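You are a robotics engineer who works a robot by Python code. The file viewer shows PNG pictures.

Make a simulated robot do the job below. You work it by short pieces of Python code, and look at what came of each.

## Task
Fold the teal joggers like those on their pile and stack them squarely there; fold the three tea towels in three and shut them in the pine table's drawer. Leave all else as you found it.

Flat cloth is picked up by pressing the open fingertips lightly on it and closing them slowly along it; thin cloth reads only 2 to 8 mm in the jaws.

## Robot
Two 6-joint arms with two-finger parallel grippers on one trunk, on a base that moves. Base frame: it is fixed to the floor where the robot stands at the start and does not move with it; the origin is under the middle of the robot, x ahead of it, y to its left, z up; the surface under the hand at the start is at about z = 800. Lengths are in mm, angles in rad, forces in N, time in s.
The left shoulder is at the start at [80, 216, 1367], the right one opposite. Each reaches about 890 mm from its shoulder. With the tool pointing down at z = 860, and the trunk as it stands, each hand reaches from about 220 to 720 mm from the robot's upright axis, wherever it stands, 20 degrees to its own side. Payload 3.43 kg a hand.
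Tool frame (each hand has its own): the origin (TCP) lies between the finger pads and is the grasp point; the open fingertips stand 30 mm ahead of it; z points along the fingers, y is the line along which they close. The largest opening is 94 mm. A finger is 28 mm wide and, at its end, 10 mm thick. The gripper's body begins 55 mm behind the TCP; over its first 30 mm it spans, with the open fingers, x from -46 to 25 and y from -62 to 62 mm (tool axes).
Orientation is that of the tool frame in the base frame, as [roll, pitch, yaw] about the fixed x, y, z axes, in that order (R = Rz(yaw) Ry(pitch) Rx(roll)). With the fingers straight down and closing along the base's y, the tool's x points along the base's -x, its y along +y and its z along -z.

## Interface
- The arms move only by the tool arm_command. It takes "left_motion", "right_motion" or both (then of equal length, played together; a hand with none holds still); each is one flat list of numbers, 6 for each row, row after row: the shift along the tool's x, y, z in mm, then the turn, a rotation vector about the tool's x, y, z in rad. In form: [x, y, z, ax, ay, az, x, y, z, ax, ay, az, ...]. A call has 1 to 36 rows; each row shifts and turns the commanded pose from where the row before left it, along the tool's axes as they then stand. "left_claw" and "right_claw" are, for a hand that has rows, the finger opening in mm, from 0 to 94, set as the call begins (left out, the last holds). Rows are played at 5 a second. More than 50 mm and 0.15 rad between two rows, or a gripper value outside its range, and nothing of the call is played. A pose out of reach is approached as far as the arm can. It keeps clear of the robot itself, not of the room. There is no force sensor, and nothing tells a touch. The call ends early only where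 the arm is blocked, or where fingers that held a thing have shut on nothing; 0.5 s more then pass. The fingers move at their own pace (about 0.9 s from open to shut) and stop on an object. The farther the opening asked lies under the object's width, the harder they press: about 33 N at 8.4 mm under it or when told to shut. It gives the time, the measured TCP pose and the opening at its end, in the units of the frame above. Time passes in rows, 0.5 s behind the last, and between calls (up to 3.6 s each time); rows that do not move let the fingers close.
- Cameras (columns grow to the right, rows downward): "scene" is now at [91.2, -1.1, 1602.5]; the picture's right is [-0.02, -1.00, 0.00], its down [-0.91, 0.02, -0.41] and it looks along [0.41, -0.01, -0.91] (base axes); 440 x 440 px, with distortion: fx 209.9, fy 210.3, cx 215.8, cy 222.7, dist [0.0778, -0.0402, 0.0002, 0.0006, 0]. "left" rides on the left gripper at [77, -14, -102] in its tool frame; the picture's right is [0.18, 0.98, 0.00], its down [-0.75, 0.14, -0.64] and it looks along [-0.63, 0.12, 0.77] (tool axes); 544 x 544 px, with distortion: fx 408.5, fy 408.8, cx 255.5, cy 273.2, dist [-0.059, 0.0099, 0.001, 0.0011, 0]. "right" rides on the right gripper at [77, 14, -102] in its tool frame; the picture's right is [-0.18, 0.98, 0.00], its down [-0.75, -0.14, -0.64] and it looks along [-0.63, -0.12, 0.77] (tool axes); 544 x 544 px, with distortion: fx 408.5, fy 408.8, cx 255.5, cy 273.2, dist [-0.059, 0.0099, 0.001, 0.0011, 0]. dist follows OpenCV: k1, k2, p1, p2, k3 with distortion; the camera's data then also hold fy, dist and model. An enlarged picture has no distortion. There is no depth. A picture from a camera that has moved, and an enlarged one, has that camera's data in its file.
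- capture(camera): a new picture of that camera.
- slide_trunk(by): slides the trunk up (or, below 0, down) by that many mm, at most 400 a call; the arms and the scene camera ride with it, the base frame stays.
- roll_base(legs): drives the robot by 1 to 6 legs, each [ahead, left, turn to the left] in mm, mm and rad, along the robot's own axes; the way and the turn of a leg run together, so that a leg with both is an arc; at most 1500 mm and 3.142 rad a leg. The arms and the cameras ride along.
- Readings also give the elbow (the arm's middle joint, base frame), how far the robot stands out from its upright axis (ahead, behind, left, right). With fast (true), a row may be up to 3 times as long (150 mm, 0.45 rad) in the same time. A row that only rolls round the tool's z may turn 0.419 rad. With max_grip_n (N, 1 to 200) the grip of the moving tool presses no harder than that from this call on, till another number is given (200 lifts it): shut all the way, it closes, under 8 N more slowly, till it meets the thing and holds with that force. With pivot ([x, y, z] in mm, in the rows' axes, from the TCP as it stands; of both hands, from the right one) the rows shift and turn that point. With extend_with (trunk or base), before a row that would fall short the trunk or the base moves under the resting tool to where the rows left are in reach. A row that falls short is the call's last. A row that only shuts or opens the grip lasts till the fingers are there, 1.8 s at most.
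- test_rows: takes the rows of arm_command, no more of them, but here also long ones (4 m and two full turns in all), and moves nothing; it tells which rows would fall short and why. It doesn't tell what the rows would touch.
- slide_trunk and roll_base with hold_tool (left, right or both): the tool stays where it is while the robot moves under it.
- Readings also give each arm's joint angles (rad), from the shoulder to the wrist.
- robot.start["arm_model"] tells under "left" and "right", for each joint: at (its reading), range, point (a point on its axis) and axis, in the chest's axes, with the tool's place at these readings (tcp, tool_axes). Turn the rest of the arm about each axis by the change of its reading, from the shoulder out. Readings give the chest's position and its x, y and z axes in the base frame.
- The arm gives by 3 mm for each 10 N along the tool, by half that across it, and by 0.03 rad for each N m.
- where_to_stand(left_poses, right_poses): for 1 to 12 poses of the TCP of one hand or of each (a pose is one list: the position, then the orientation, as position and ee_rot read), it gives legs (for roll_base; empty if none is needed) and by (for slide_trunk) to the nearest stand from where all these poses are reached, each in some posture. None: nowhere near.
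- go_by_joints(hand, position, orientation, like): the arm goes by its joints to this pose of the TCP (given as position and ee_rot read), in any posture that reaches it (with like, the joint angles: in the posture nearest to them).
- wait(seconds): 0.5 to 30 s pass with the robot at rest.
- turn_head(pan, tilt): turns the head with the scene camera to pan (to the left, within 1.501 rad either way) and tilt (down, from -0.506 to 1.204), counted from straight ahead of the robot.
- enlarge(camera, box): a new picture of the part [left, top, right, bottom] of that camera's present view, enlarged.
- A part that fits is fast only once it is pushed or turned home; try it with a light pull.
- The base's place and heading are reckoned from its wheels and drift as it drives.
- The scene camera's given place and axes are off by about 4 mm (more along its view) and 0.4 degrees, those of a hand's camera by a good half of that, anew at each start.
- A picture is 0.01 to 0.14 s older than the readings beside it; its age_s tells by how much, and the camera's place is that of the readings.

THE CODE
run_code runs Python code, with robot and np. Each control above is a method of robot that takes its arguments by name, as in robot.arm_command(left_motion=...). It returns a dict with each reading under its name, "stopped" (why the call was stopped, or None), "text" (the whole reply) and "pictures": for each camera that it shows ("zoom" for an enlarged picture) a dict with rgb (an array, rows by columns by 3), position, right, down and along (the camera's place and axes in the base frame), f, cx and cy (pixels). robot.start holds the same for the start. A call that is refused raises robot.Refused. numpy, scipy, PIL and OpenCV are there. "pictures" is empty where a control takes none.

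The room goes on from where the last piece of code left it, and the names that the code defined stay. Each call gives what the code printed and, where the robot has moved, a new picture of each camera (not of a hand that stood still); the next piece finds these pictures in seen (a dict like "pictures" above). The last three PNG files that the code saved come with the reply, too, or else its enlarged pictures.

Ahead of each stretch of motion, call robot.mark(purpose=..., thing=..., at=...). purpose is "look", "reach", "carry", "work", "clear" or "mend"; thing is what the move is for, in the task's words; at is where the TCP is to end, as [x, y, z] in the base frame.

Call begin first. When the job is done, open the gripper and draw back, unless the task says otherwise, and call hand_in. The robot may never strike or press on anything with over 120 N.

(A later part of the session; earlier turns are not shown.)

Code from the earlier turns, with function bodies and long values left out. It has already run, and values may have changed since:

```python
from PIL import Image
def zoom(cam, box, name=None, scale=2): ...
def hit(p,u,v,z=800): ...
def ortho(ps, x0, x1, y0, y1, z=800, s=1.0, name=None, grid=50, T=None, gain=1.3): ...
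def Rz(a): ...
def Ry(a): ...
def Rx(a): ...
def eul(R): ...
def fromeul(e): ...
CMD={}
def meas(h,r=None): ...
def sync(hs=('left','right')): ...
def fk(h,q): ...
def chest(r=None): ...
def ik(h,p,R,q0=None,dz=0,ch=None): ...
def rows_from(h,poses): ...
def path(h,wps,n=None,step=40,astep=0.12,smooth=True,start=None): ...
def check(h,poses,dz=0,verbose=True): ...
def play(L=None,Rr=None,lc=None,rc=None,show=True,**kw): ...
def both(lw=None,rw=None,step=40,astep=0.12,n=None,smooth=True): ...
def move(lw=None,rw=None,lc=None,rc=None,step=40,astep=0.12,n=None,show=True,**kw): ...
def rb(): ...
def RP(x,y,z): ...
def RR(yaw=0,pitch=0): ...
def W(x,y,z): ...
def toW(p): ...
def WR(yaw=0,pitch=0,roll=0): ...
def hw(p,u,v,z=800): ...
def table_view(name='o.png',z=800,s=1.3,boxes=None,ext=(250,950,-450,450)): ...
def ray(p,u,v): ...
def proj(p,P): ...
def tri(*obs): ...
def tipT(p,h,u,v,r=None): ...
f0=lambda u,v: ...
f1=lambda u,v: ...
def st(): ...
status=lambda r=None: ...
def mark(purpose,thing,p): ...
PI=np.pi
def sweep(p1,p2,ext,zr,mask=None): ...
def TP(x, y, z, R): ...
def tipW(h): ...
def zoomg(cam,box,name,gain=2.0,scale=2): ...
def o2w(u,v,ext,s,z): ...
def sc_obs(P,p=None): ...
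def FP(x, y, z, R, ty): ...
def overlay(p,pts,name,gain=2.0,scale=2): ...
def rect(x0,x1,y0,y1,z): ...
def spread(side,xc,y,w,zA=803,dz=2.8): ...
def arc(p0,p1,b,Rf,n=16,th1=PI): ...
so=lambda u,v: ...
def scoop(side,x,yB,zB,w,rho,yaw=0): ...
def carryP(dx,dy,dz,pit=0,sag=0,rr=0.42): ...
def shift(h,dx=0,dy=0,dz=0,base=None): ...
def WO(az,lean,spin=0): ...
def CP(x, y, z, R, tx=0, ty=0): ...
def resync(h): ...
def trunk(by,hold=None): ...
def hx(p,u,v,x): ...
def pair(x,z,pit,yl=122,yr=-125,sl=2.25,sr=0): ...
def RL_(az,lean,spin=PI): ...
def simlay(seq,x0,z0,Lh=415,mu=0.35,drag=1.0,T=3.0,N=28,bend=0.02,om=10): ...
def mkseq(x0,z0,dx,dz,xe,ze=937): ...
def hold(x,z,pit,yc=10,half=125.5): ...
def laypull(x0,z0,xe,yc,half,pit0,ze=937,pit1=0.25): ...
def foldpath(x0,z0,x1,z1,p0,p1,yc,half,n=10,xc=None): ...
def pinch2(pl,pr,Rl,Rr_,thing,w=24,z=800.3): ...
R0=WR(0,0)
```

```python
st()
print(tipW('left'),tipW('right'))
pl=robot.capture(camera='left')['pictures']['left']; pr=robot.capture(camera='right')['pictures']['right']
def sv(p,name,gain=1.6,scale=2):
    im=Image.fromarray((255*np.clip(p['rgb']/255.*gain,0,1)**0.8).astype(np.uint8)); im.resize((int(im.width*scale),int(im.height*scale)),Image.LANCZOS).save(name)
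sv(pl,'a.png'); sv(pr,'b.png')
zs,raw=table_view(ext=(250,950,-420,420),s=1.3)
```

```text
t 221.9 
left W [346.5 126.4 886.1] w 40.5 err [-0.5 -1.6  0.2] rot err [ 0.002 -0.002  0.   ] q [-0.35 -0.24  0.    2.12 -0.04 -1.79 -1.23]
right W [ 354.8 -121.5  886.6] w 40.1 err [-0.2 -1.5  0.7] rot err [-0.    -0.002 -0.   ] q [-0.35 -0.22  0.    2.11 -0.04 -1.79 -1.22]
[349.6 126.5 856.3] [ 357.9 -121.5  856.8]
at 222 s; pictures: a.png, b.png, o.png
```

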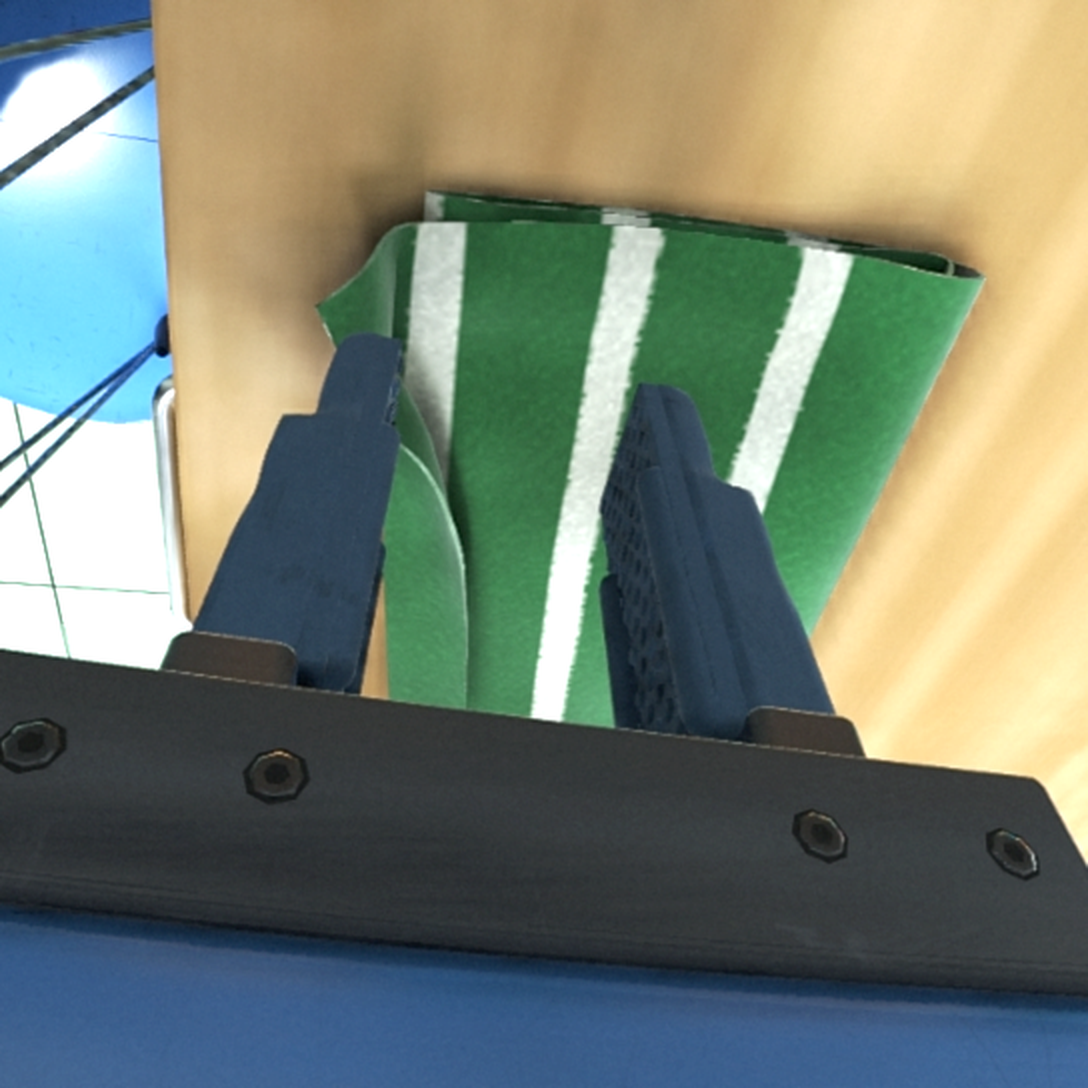

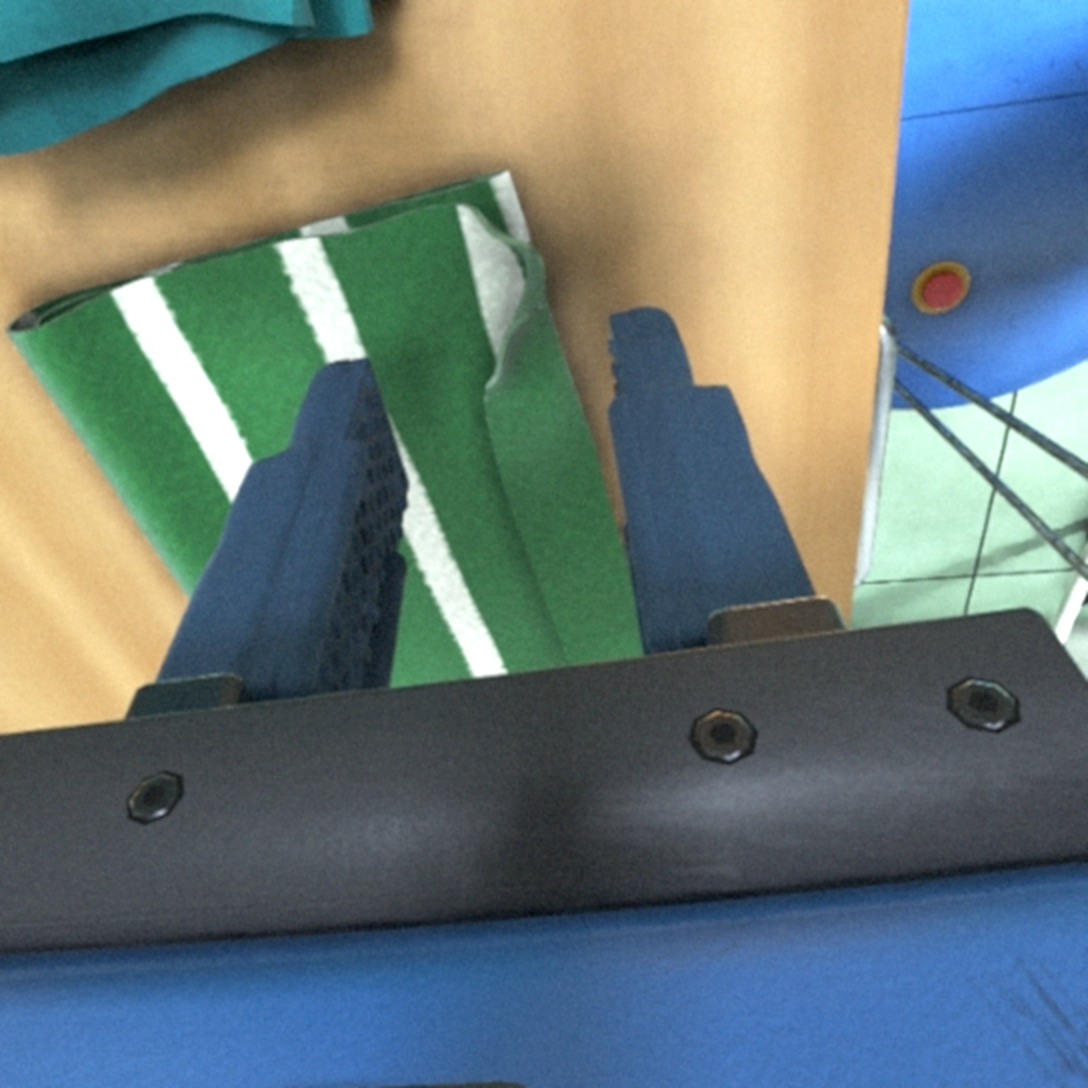

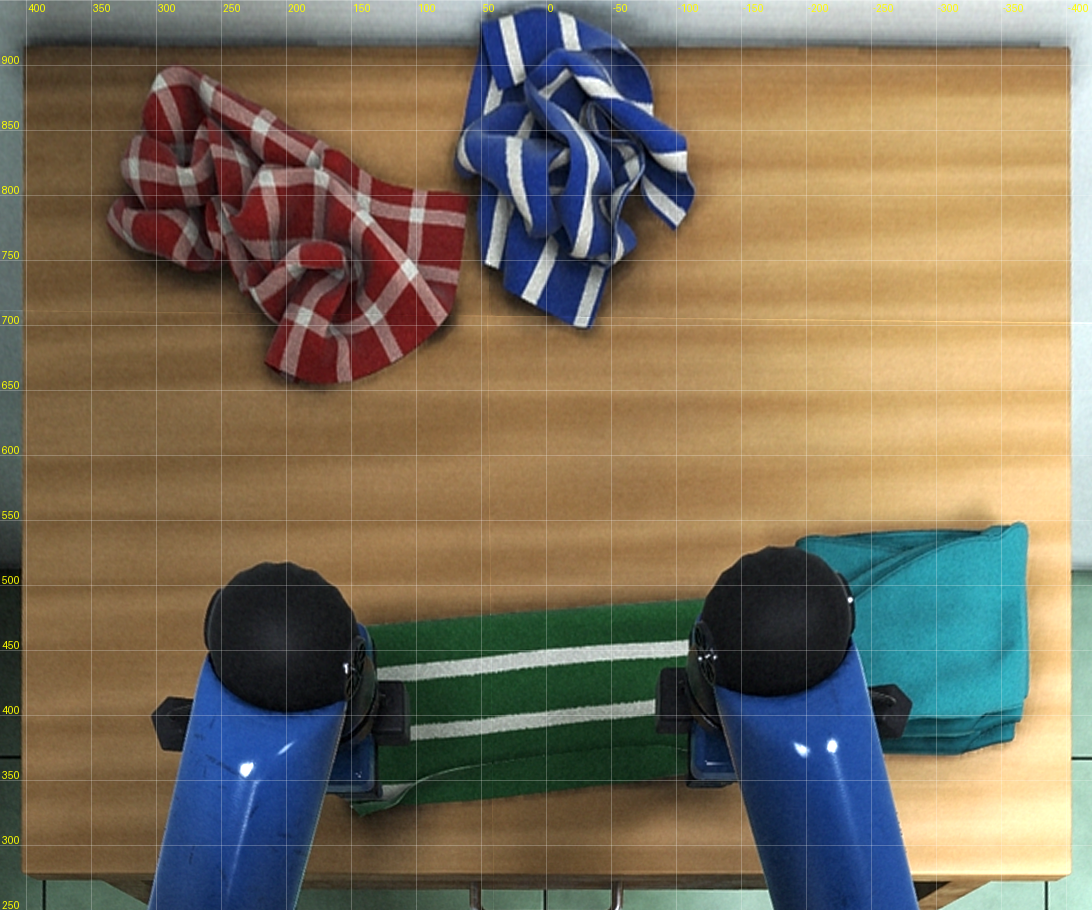

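```python
a=zoomg('left',[130,70,290,330],'a.png',1.8,2); b=zoomg('right',[190,60,350,320],'b.png',1.8,2)
print(a['rgb'].shape,b['rgb'].shape)
c=zoomg('scene',[150,210,210,270],'c.png',1.6,2)
```

```text
(544, 544, 3) (544, 544, 3)
at 222 s; pictures: a.png, b.png, c.png
```

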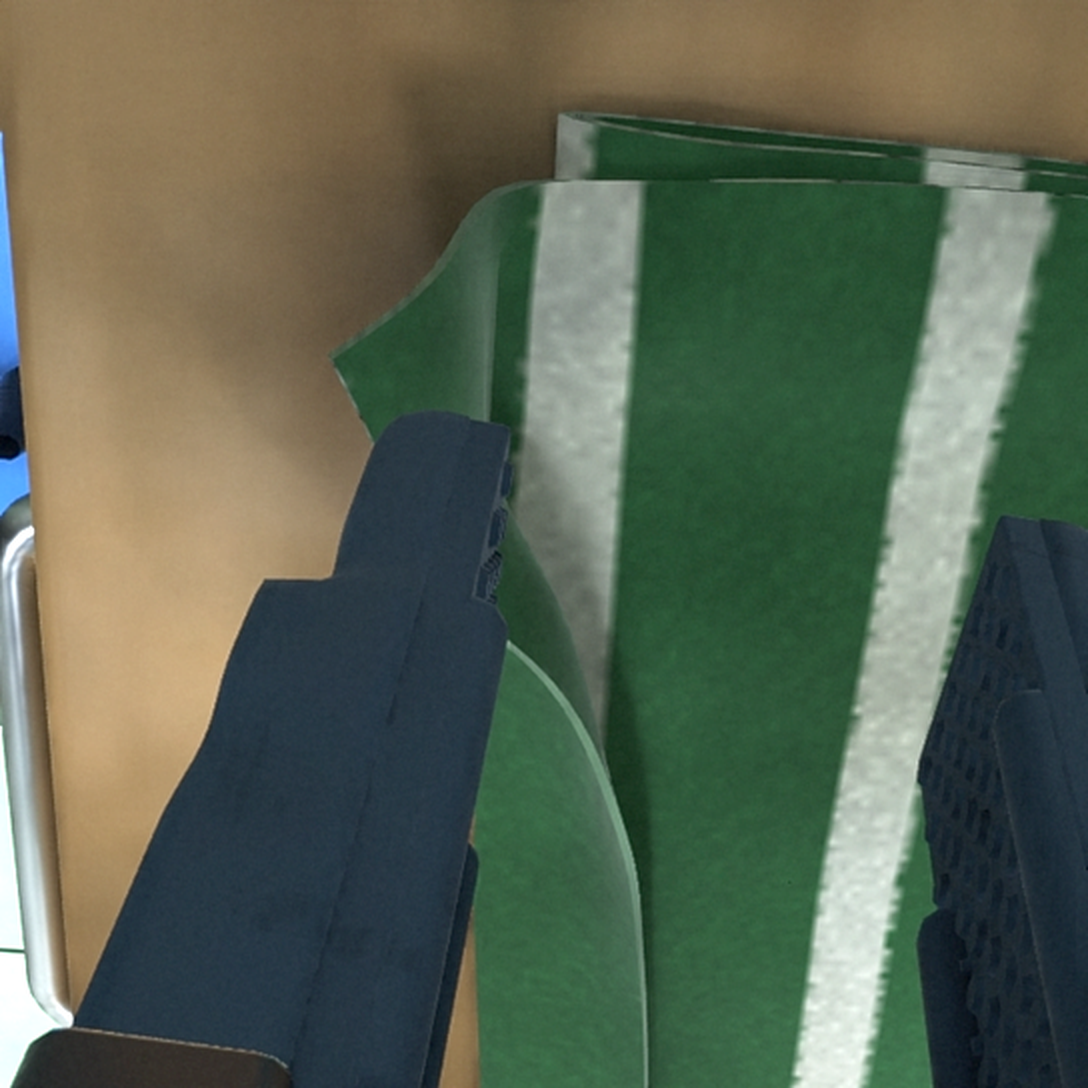

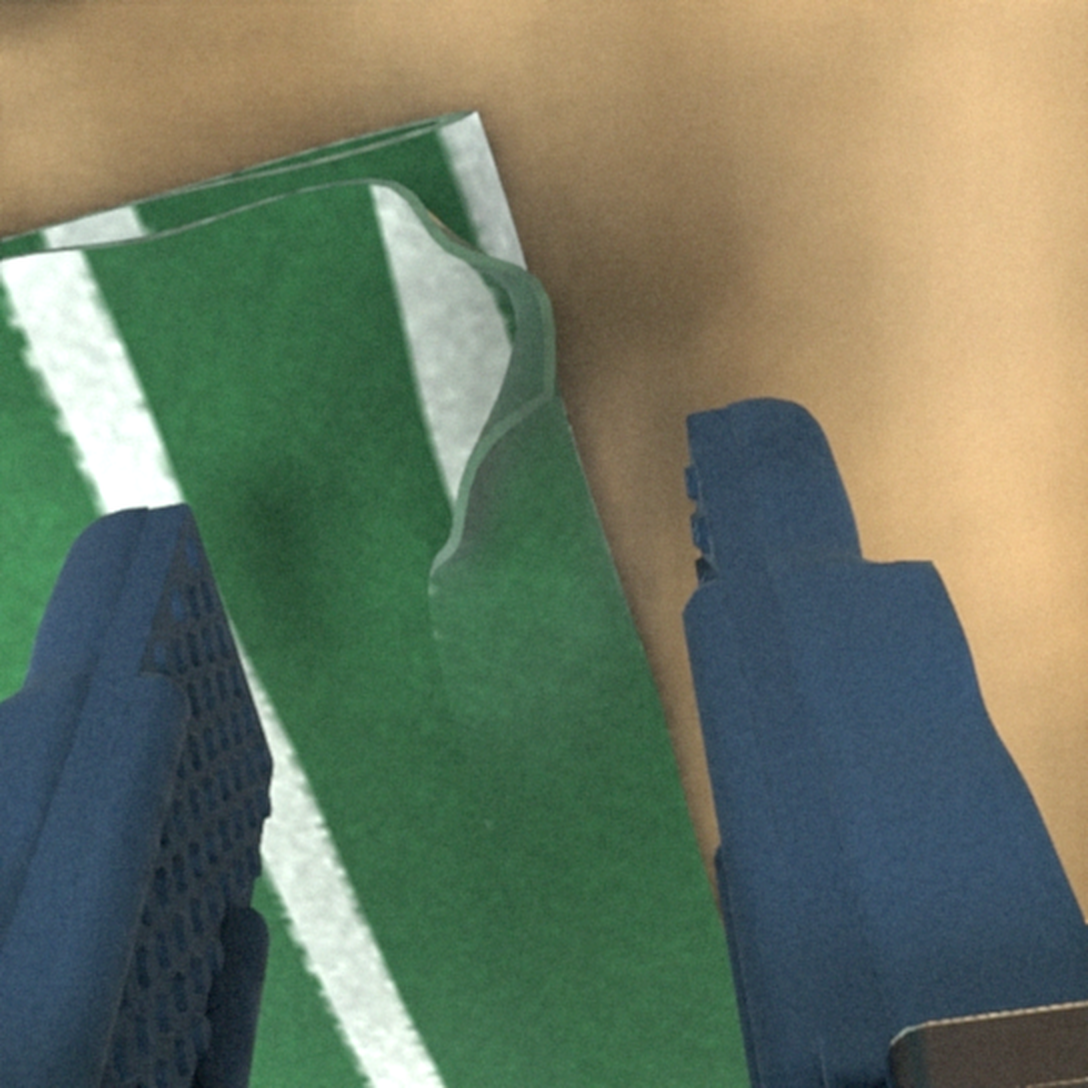

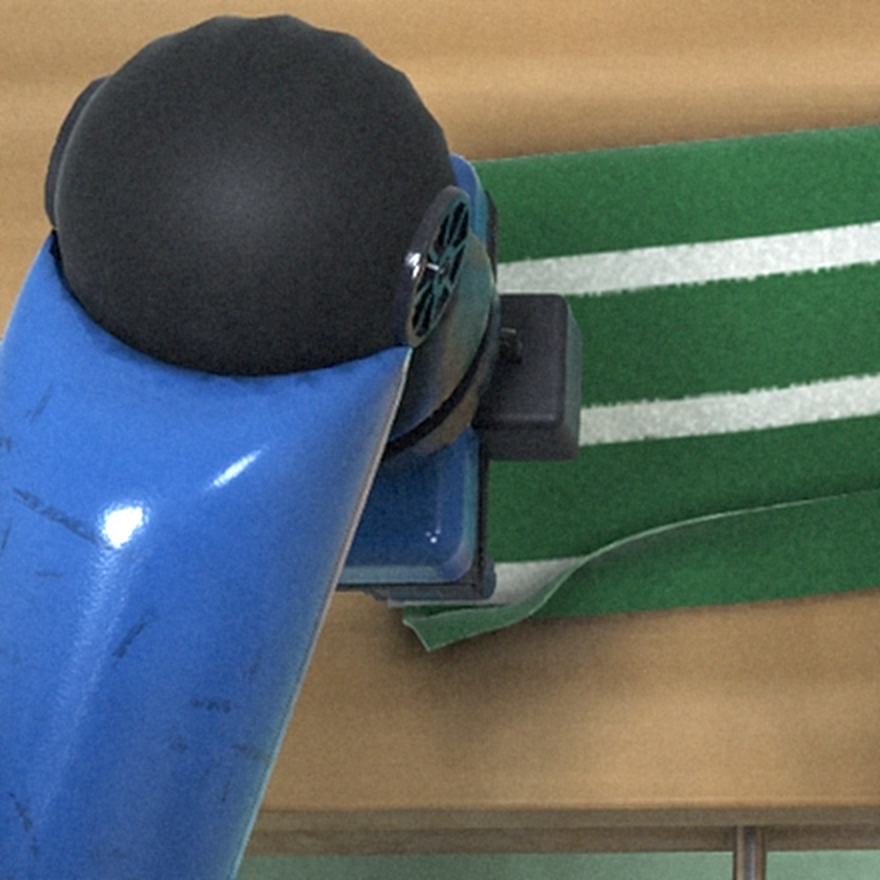

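```python
print(tri((a,332/2,355/2),(c,428/2,651/2)))
print('left lip base', hw(a,500/2,188/2,804), hw(a,490/2,400/2,804))
print('F1 left', hw(a,560/2,113/2,802))
for z_ in (815,825,835): print(z_,hw(b,553/2,397/2,z_),hw(b,432/2,575/2,z_))
print('right base',hw(b,385/2,183/2,805), hw(b,525/2,268/2,806),'F1 right',hw(b,477/2,112/2,802))
d=zoomg('scene',[230,205,290,265],'c.png',1.6,2)
```

```text
(array([311.1, 135.4, 838.6]), [1.0, 1.0])
left lip base [326.3 139.8 804. ] [327.5 115.8 804. ]
F1 left [331.7 147.8 802. ]
815 [ 353.5 -123.3  815. ] [ 371.  -103.6  815. ]
825 [ 352.1 -127.7  825. ] [ 368.6 -109.1  825. ]
835 [ 350.7 -132.1  835. ] [ 366.2 -114.7  835. ]
right base [ 368.8 -144.9  805. ] [ 355.5 -134.3  806. ] F1 right [ 358.3 -149.6  802. ]
at 222 s; pictures: c.png
```

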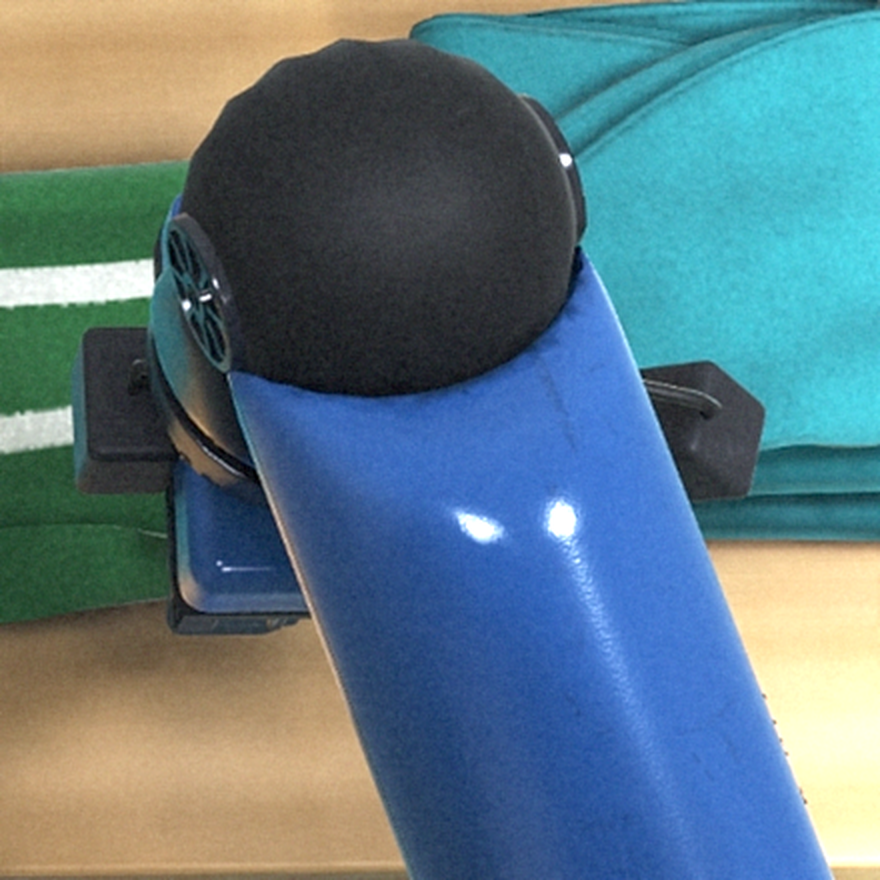

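```python
AZ=0.09
RL=lambda p,az=None: WO(AZ if az is None else az,p,-PI/2)
RR=lambda p,az=None: WO(AZ if az is None else az,p,PI/2)
mark('mend','green tea towel',W(352,-124,851))
move([TP(319,123,848,RL(0.22)),TP(321,123,821,RL(0.25))],[TP(356,-124,848,RR(0.15)),TP(358,-124,821,RR(0.2))],lc=40,rc=40,step=18,max_grip_n=200)
a=zoomg('left',[130,60,390,320],'a.png',1.8,2); b=zoomg('right',[130,60,390,320],'b.png',1.8,2)
```

```text
t 223.5 
left W [312.6 121.  850. ] w 40.5 err [-1.  -1.4 -0.1] rot err [-0.001 -0.004  0.001] q [-0.5  -0.41  0.    2.12 -0.14 -1.5  -0.99]
right W [ 351.4 -125.6  851. ] w 40.1 err [-0.7 -1.1  0.6] rot err [0.    0.001 0.005] q [-0.35 -0.3   0.    2.05 -0.05 -1.56 -1.31]
at 224 s; pictures: scene, right, left, a.png, b.png
```

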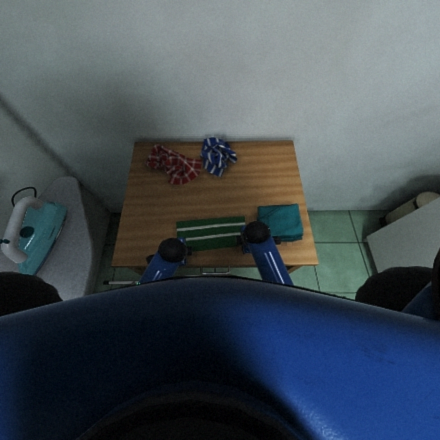

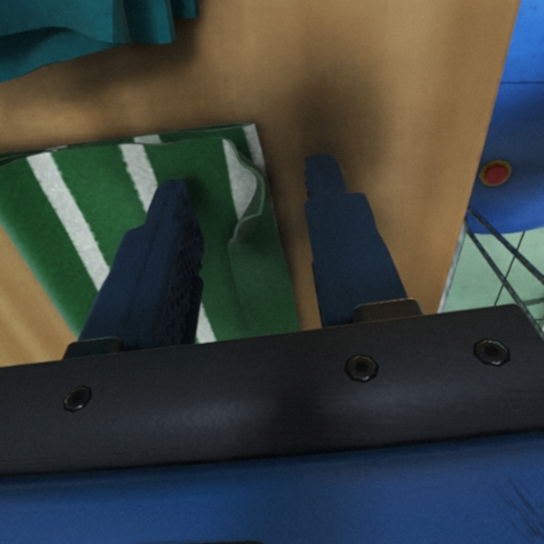

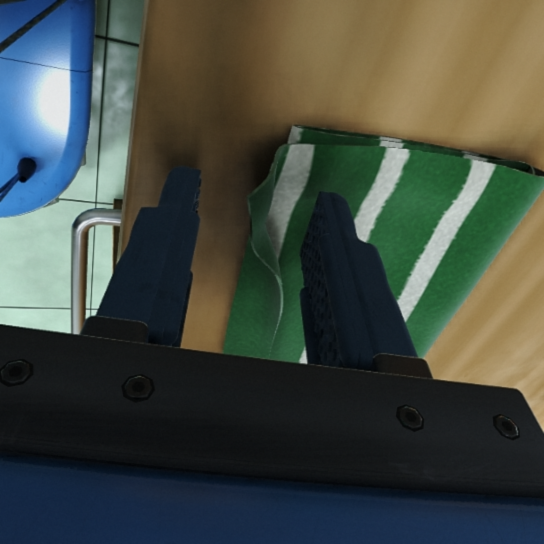

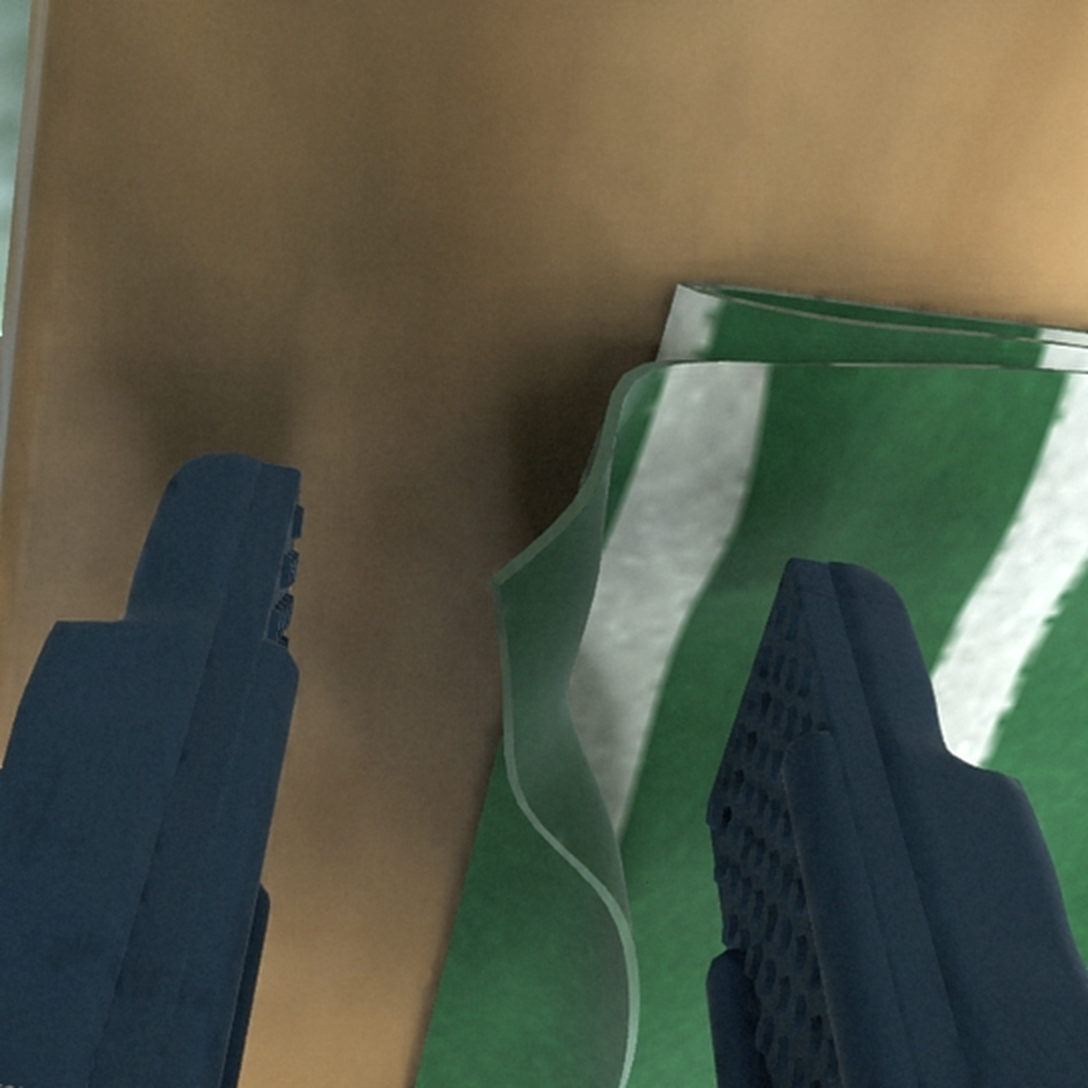

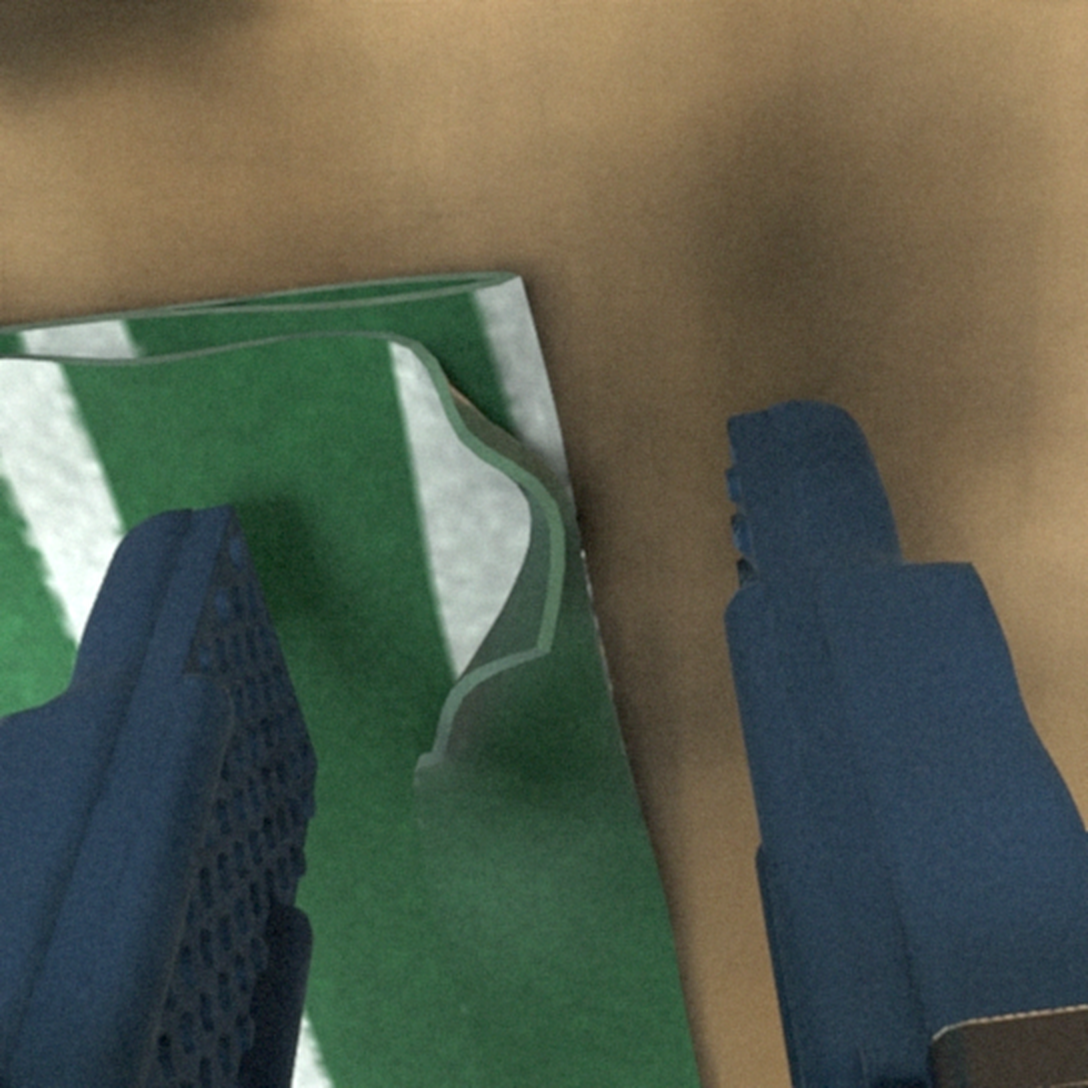

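```python
play([CMD['left']]*2,[CMD['right']]*2,lc=0,rc=0,max_grip_n=22)
a=zoomg('left',[130,60,390,320],'a.png',1.8,2); b=zoomg('right',[130,60,390,320],'b.png',1.8,2)
c=zoomg('scene',[160,200,280,270],'c.png',1.6,2)
```

```text
t 226.2 
left W [313.1 120.9 849.9] w 2.0 err [-0.5 -1.4 -0.2] rot err [-0.    -0.002  0.001] q [-0.5  -0.41  0.    2.12 -0.14 -1.5  -0.99]
right W [ 351.9 -125.6  850.7] w 2.0 err [-0.2 -1.1  0.3] rot err [0.002 0.001 0.005] q [-0.35 -0.3   0.    2.05 -0.05 -1.56 -1.31]
at 226 s; pictures: scene, right, left, a.png, b.png, c.png
```

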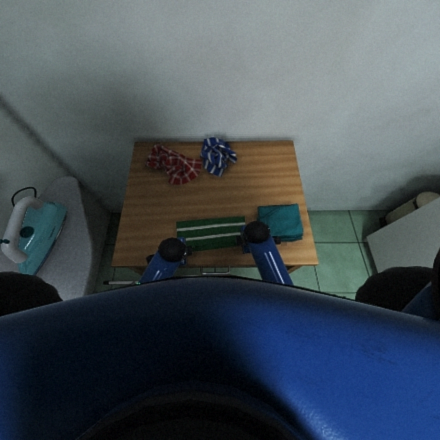

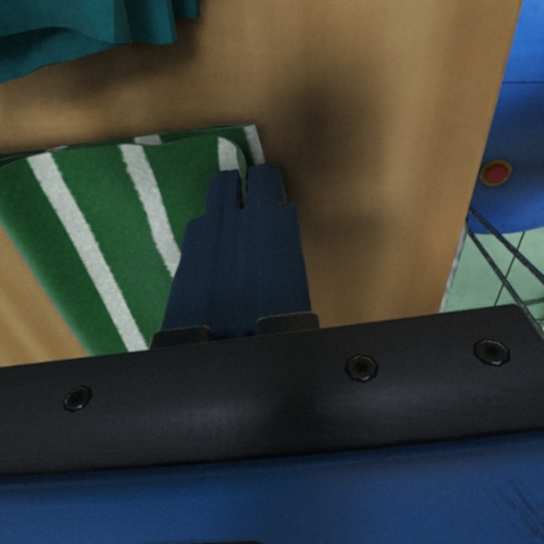

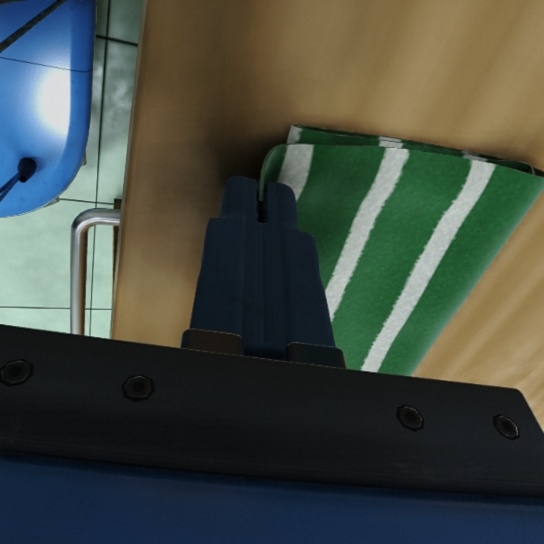

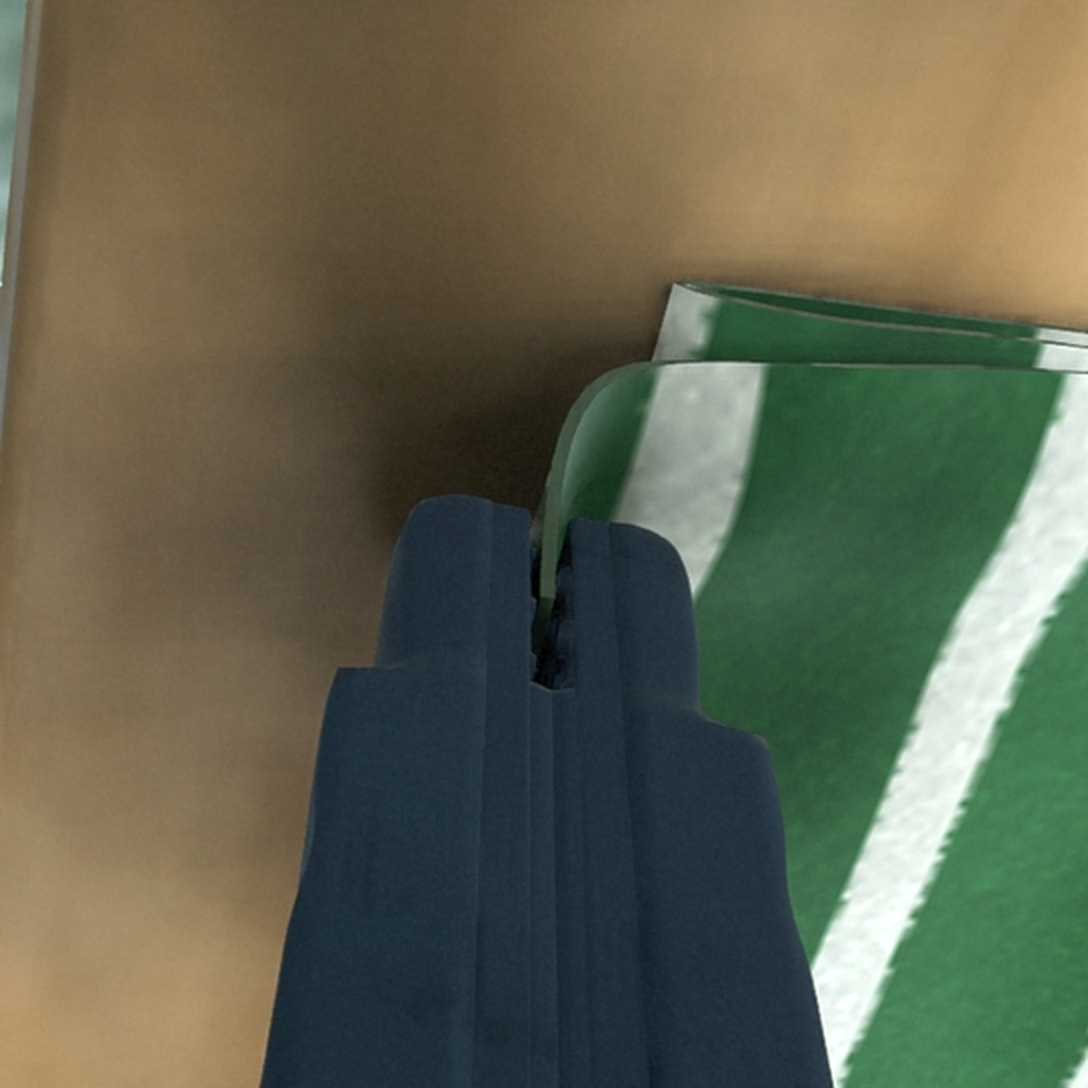

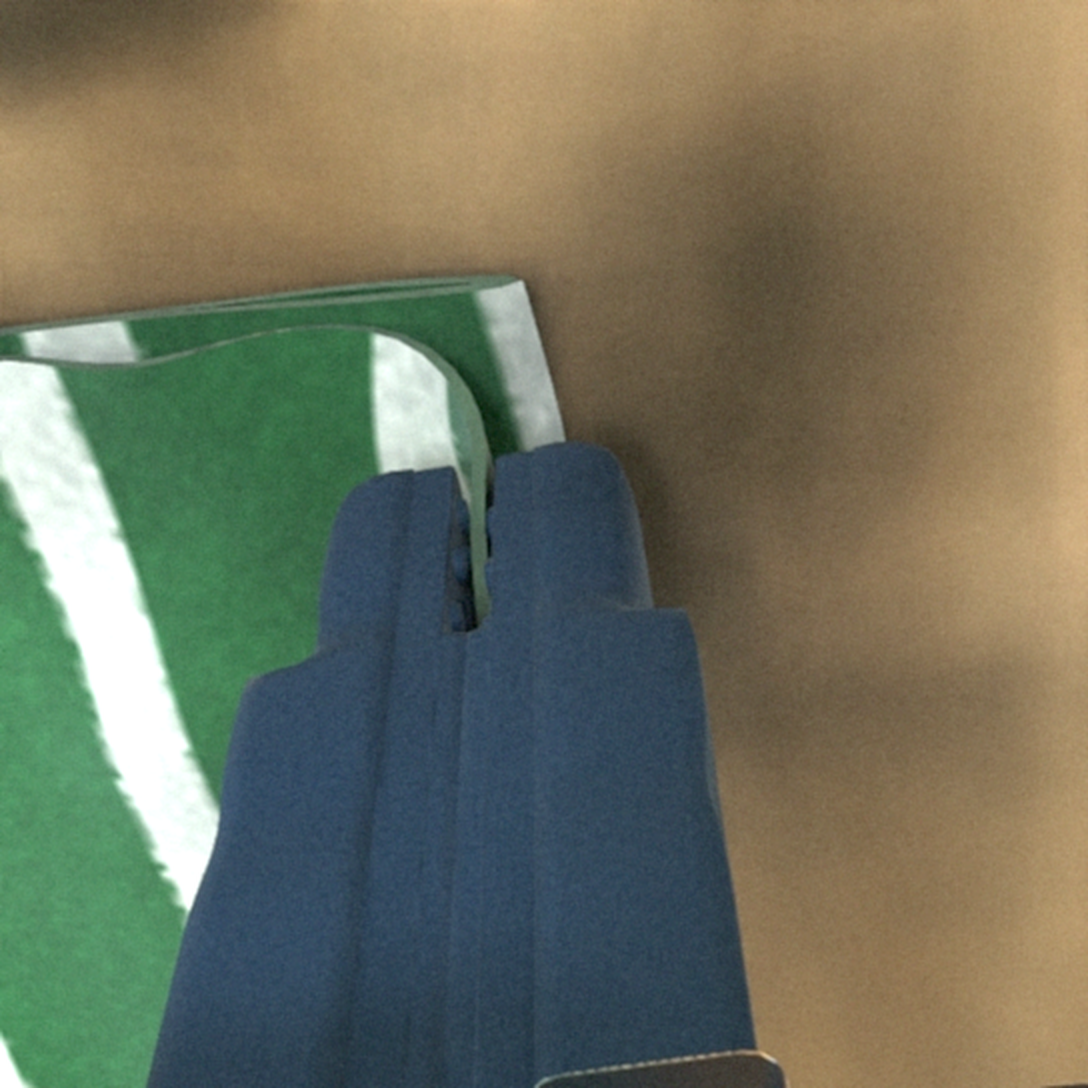

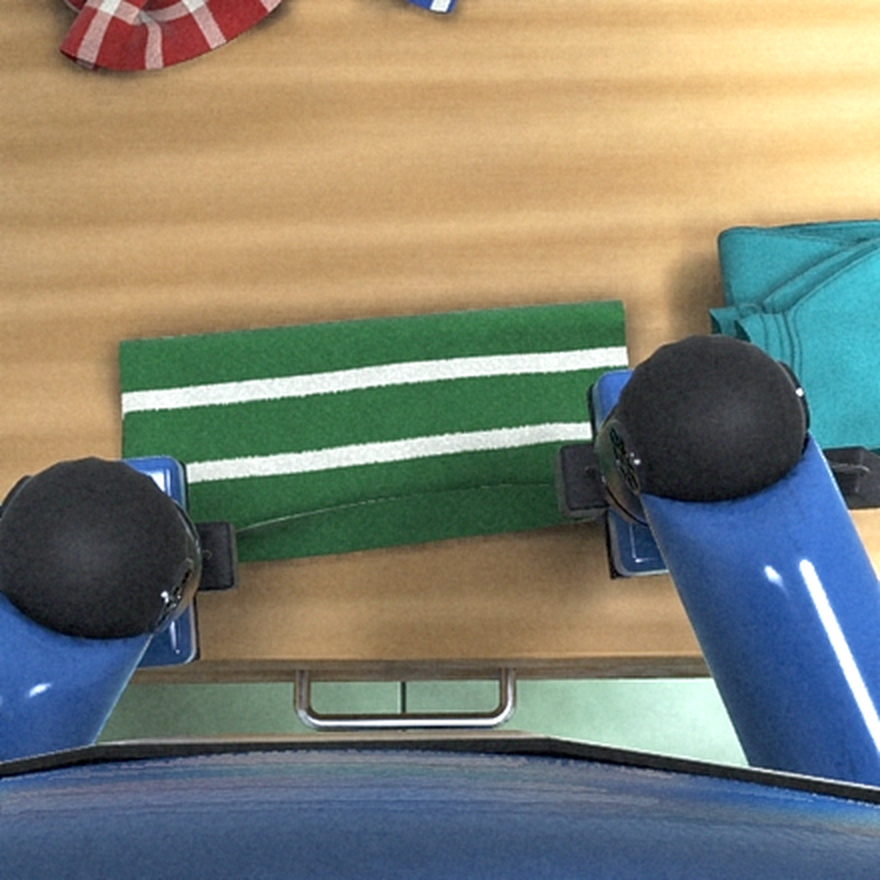

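```python
def intool(h,p,u,v,ty=0):
    P,R=meas(h); o=R.T@(np.array(p['position'])-P); d=R.T@ray(p,u,v); return (o+d*(ty-o[1])/d[1]).round(1)
print(intool('left',a,548/2,598/2), intool('right',b,482/2,625/2))
print('F2 L',hw(c,120/2,341/2,804),'F2 R',hw(c,623/2,301/2,804))
# towel frame: centre line yc at F1
def gh(xc,z,pit,half,yc=2.0,az=None,xref=345):
    az=AZ if az is None else az
    f=np.array([np.cos(az),np.sin(az)]); l=np.array([-np.sin(az),np.cos(az)])
    cpt=np.array([xref,yc])+f*(xc-xref)
    return TP(*(cpt+l*half),z,RL(pit,az)),TP(*(cpt-l*half),z,RR(pit,az))
for args in [(340,821,0.2,125),(497,930,0,134)]:
    L_,R_=gh(*args); print(toW(L_[0]+30*L_[1][:,2]).round(),toW(R_[0]+30*R_[1][:,2]).round(),check('left',[L_]),check('right',[R_]))
```

```text
[ 6.7 -0.  23.3] [14.3  0.   6. ]
F2 L [464.3 162.9 804. ] F2 R [ 486.7 -131.4  804. ]
[329. 126. 821.] [ 351. -123.  821.] (np.float64(3.4109775920730887e-13), array([-0.43389473, -0.36473737,  0.        ,  2.09760628, -0.09869552,
       -1.55871034, -1.05961065])) (np.float64(2.0655725317720107e-13), array([-0.37128776, -0.31673985,  0.        ,  2.06238193, -0.05614803,
       -1.55387166, -1.28872268]))
  unreachable left 0 [526.  99. 960.] 13.7 [-0.17  0.19  0.    1.87 -0.   -2.01 -1.32]
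  unreachable right 0 [ 482. -165.  960.] 8.2 [-0.22  0.28  0.    1.76  0.   -2.01 -1.44]
[484. 149. 930.] [ 508. -118.  930.] (np.float64(13.722696440068514), array([-1.66509601e-01,  1.91595252e-01,  0.00000000e+00,  1.87062193e+00,
       -4.79773295e-05, -2.00713000e+00, -1.31959004e+00])) (np.float64(8.188355327837902), array([-2.19997840e-01,  2.76500610e-01,  0.00000000e+00,  1.76234391e+00,
        3.61265018e-05, -2.00713000e+00, -1.43551403e+00]))
at 226 s; pictures: none, as the robot has not moved
```

```python
AZ=0.085
wp=[gh(352,865,0.25,130,-2),gh(387,909,0.25,133,-2),gh(436,936,0.25,134,-2),gh(482,941,0.25,134,-2),gh(514,925,0.25,134,-2)]
mark('mend','green tea towel',wp[-1][1][0])
move([w[0] for w in wp],[w[1] for w in wp],step=26,max_grip_n=25)
a=zoomg('left',[0,0,544,400],'a.png',1.8,2); b=zoomg('right',[0,0,544,400],'b.png',1.8,2)
c=zoomg('scene',[160,170,280,270],'c.png',1.6,2)
```

```text
t 229.1 
left W [495.  142.5 954. ] w 2.0 err [ 0.4 -2.8 -0.1] rot err [ 0.003 -0.002  0.002] q [-0.22  0.11  0.    1.96 -0.08 -1.83 -1.3 ]
right W [ 518.2 -122.3  954.3] w 2.0 err [ 0.8 -0.5  0.2] rot err [0.001 0.004 0.003] q [-0.22  0.18  0.    1.88 -0.04 -1.81 -1.44]
at 230 s; pictures: scene, right, left, a.png, b.png, c.png
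```

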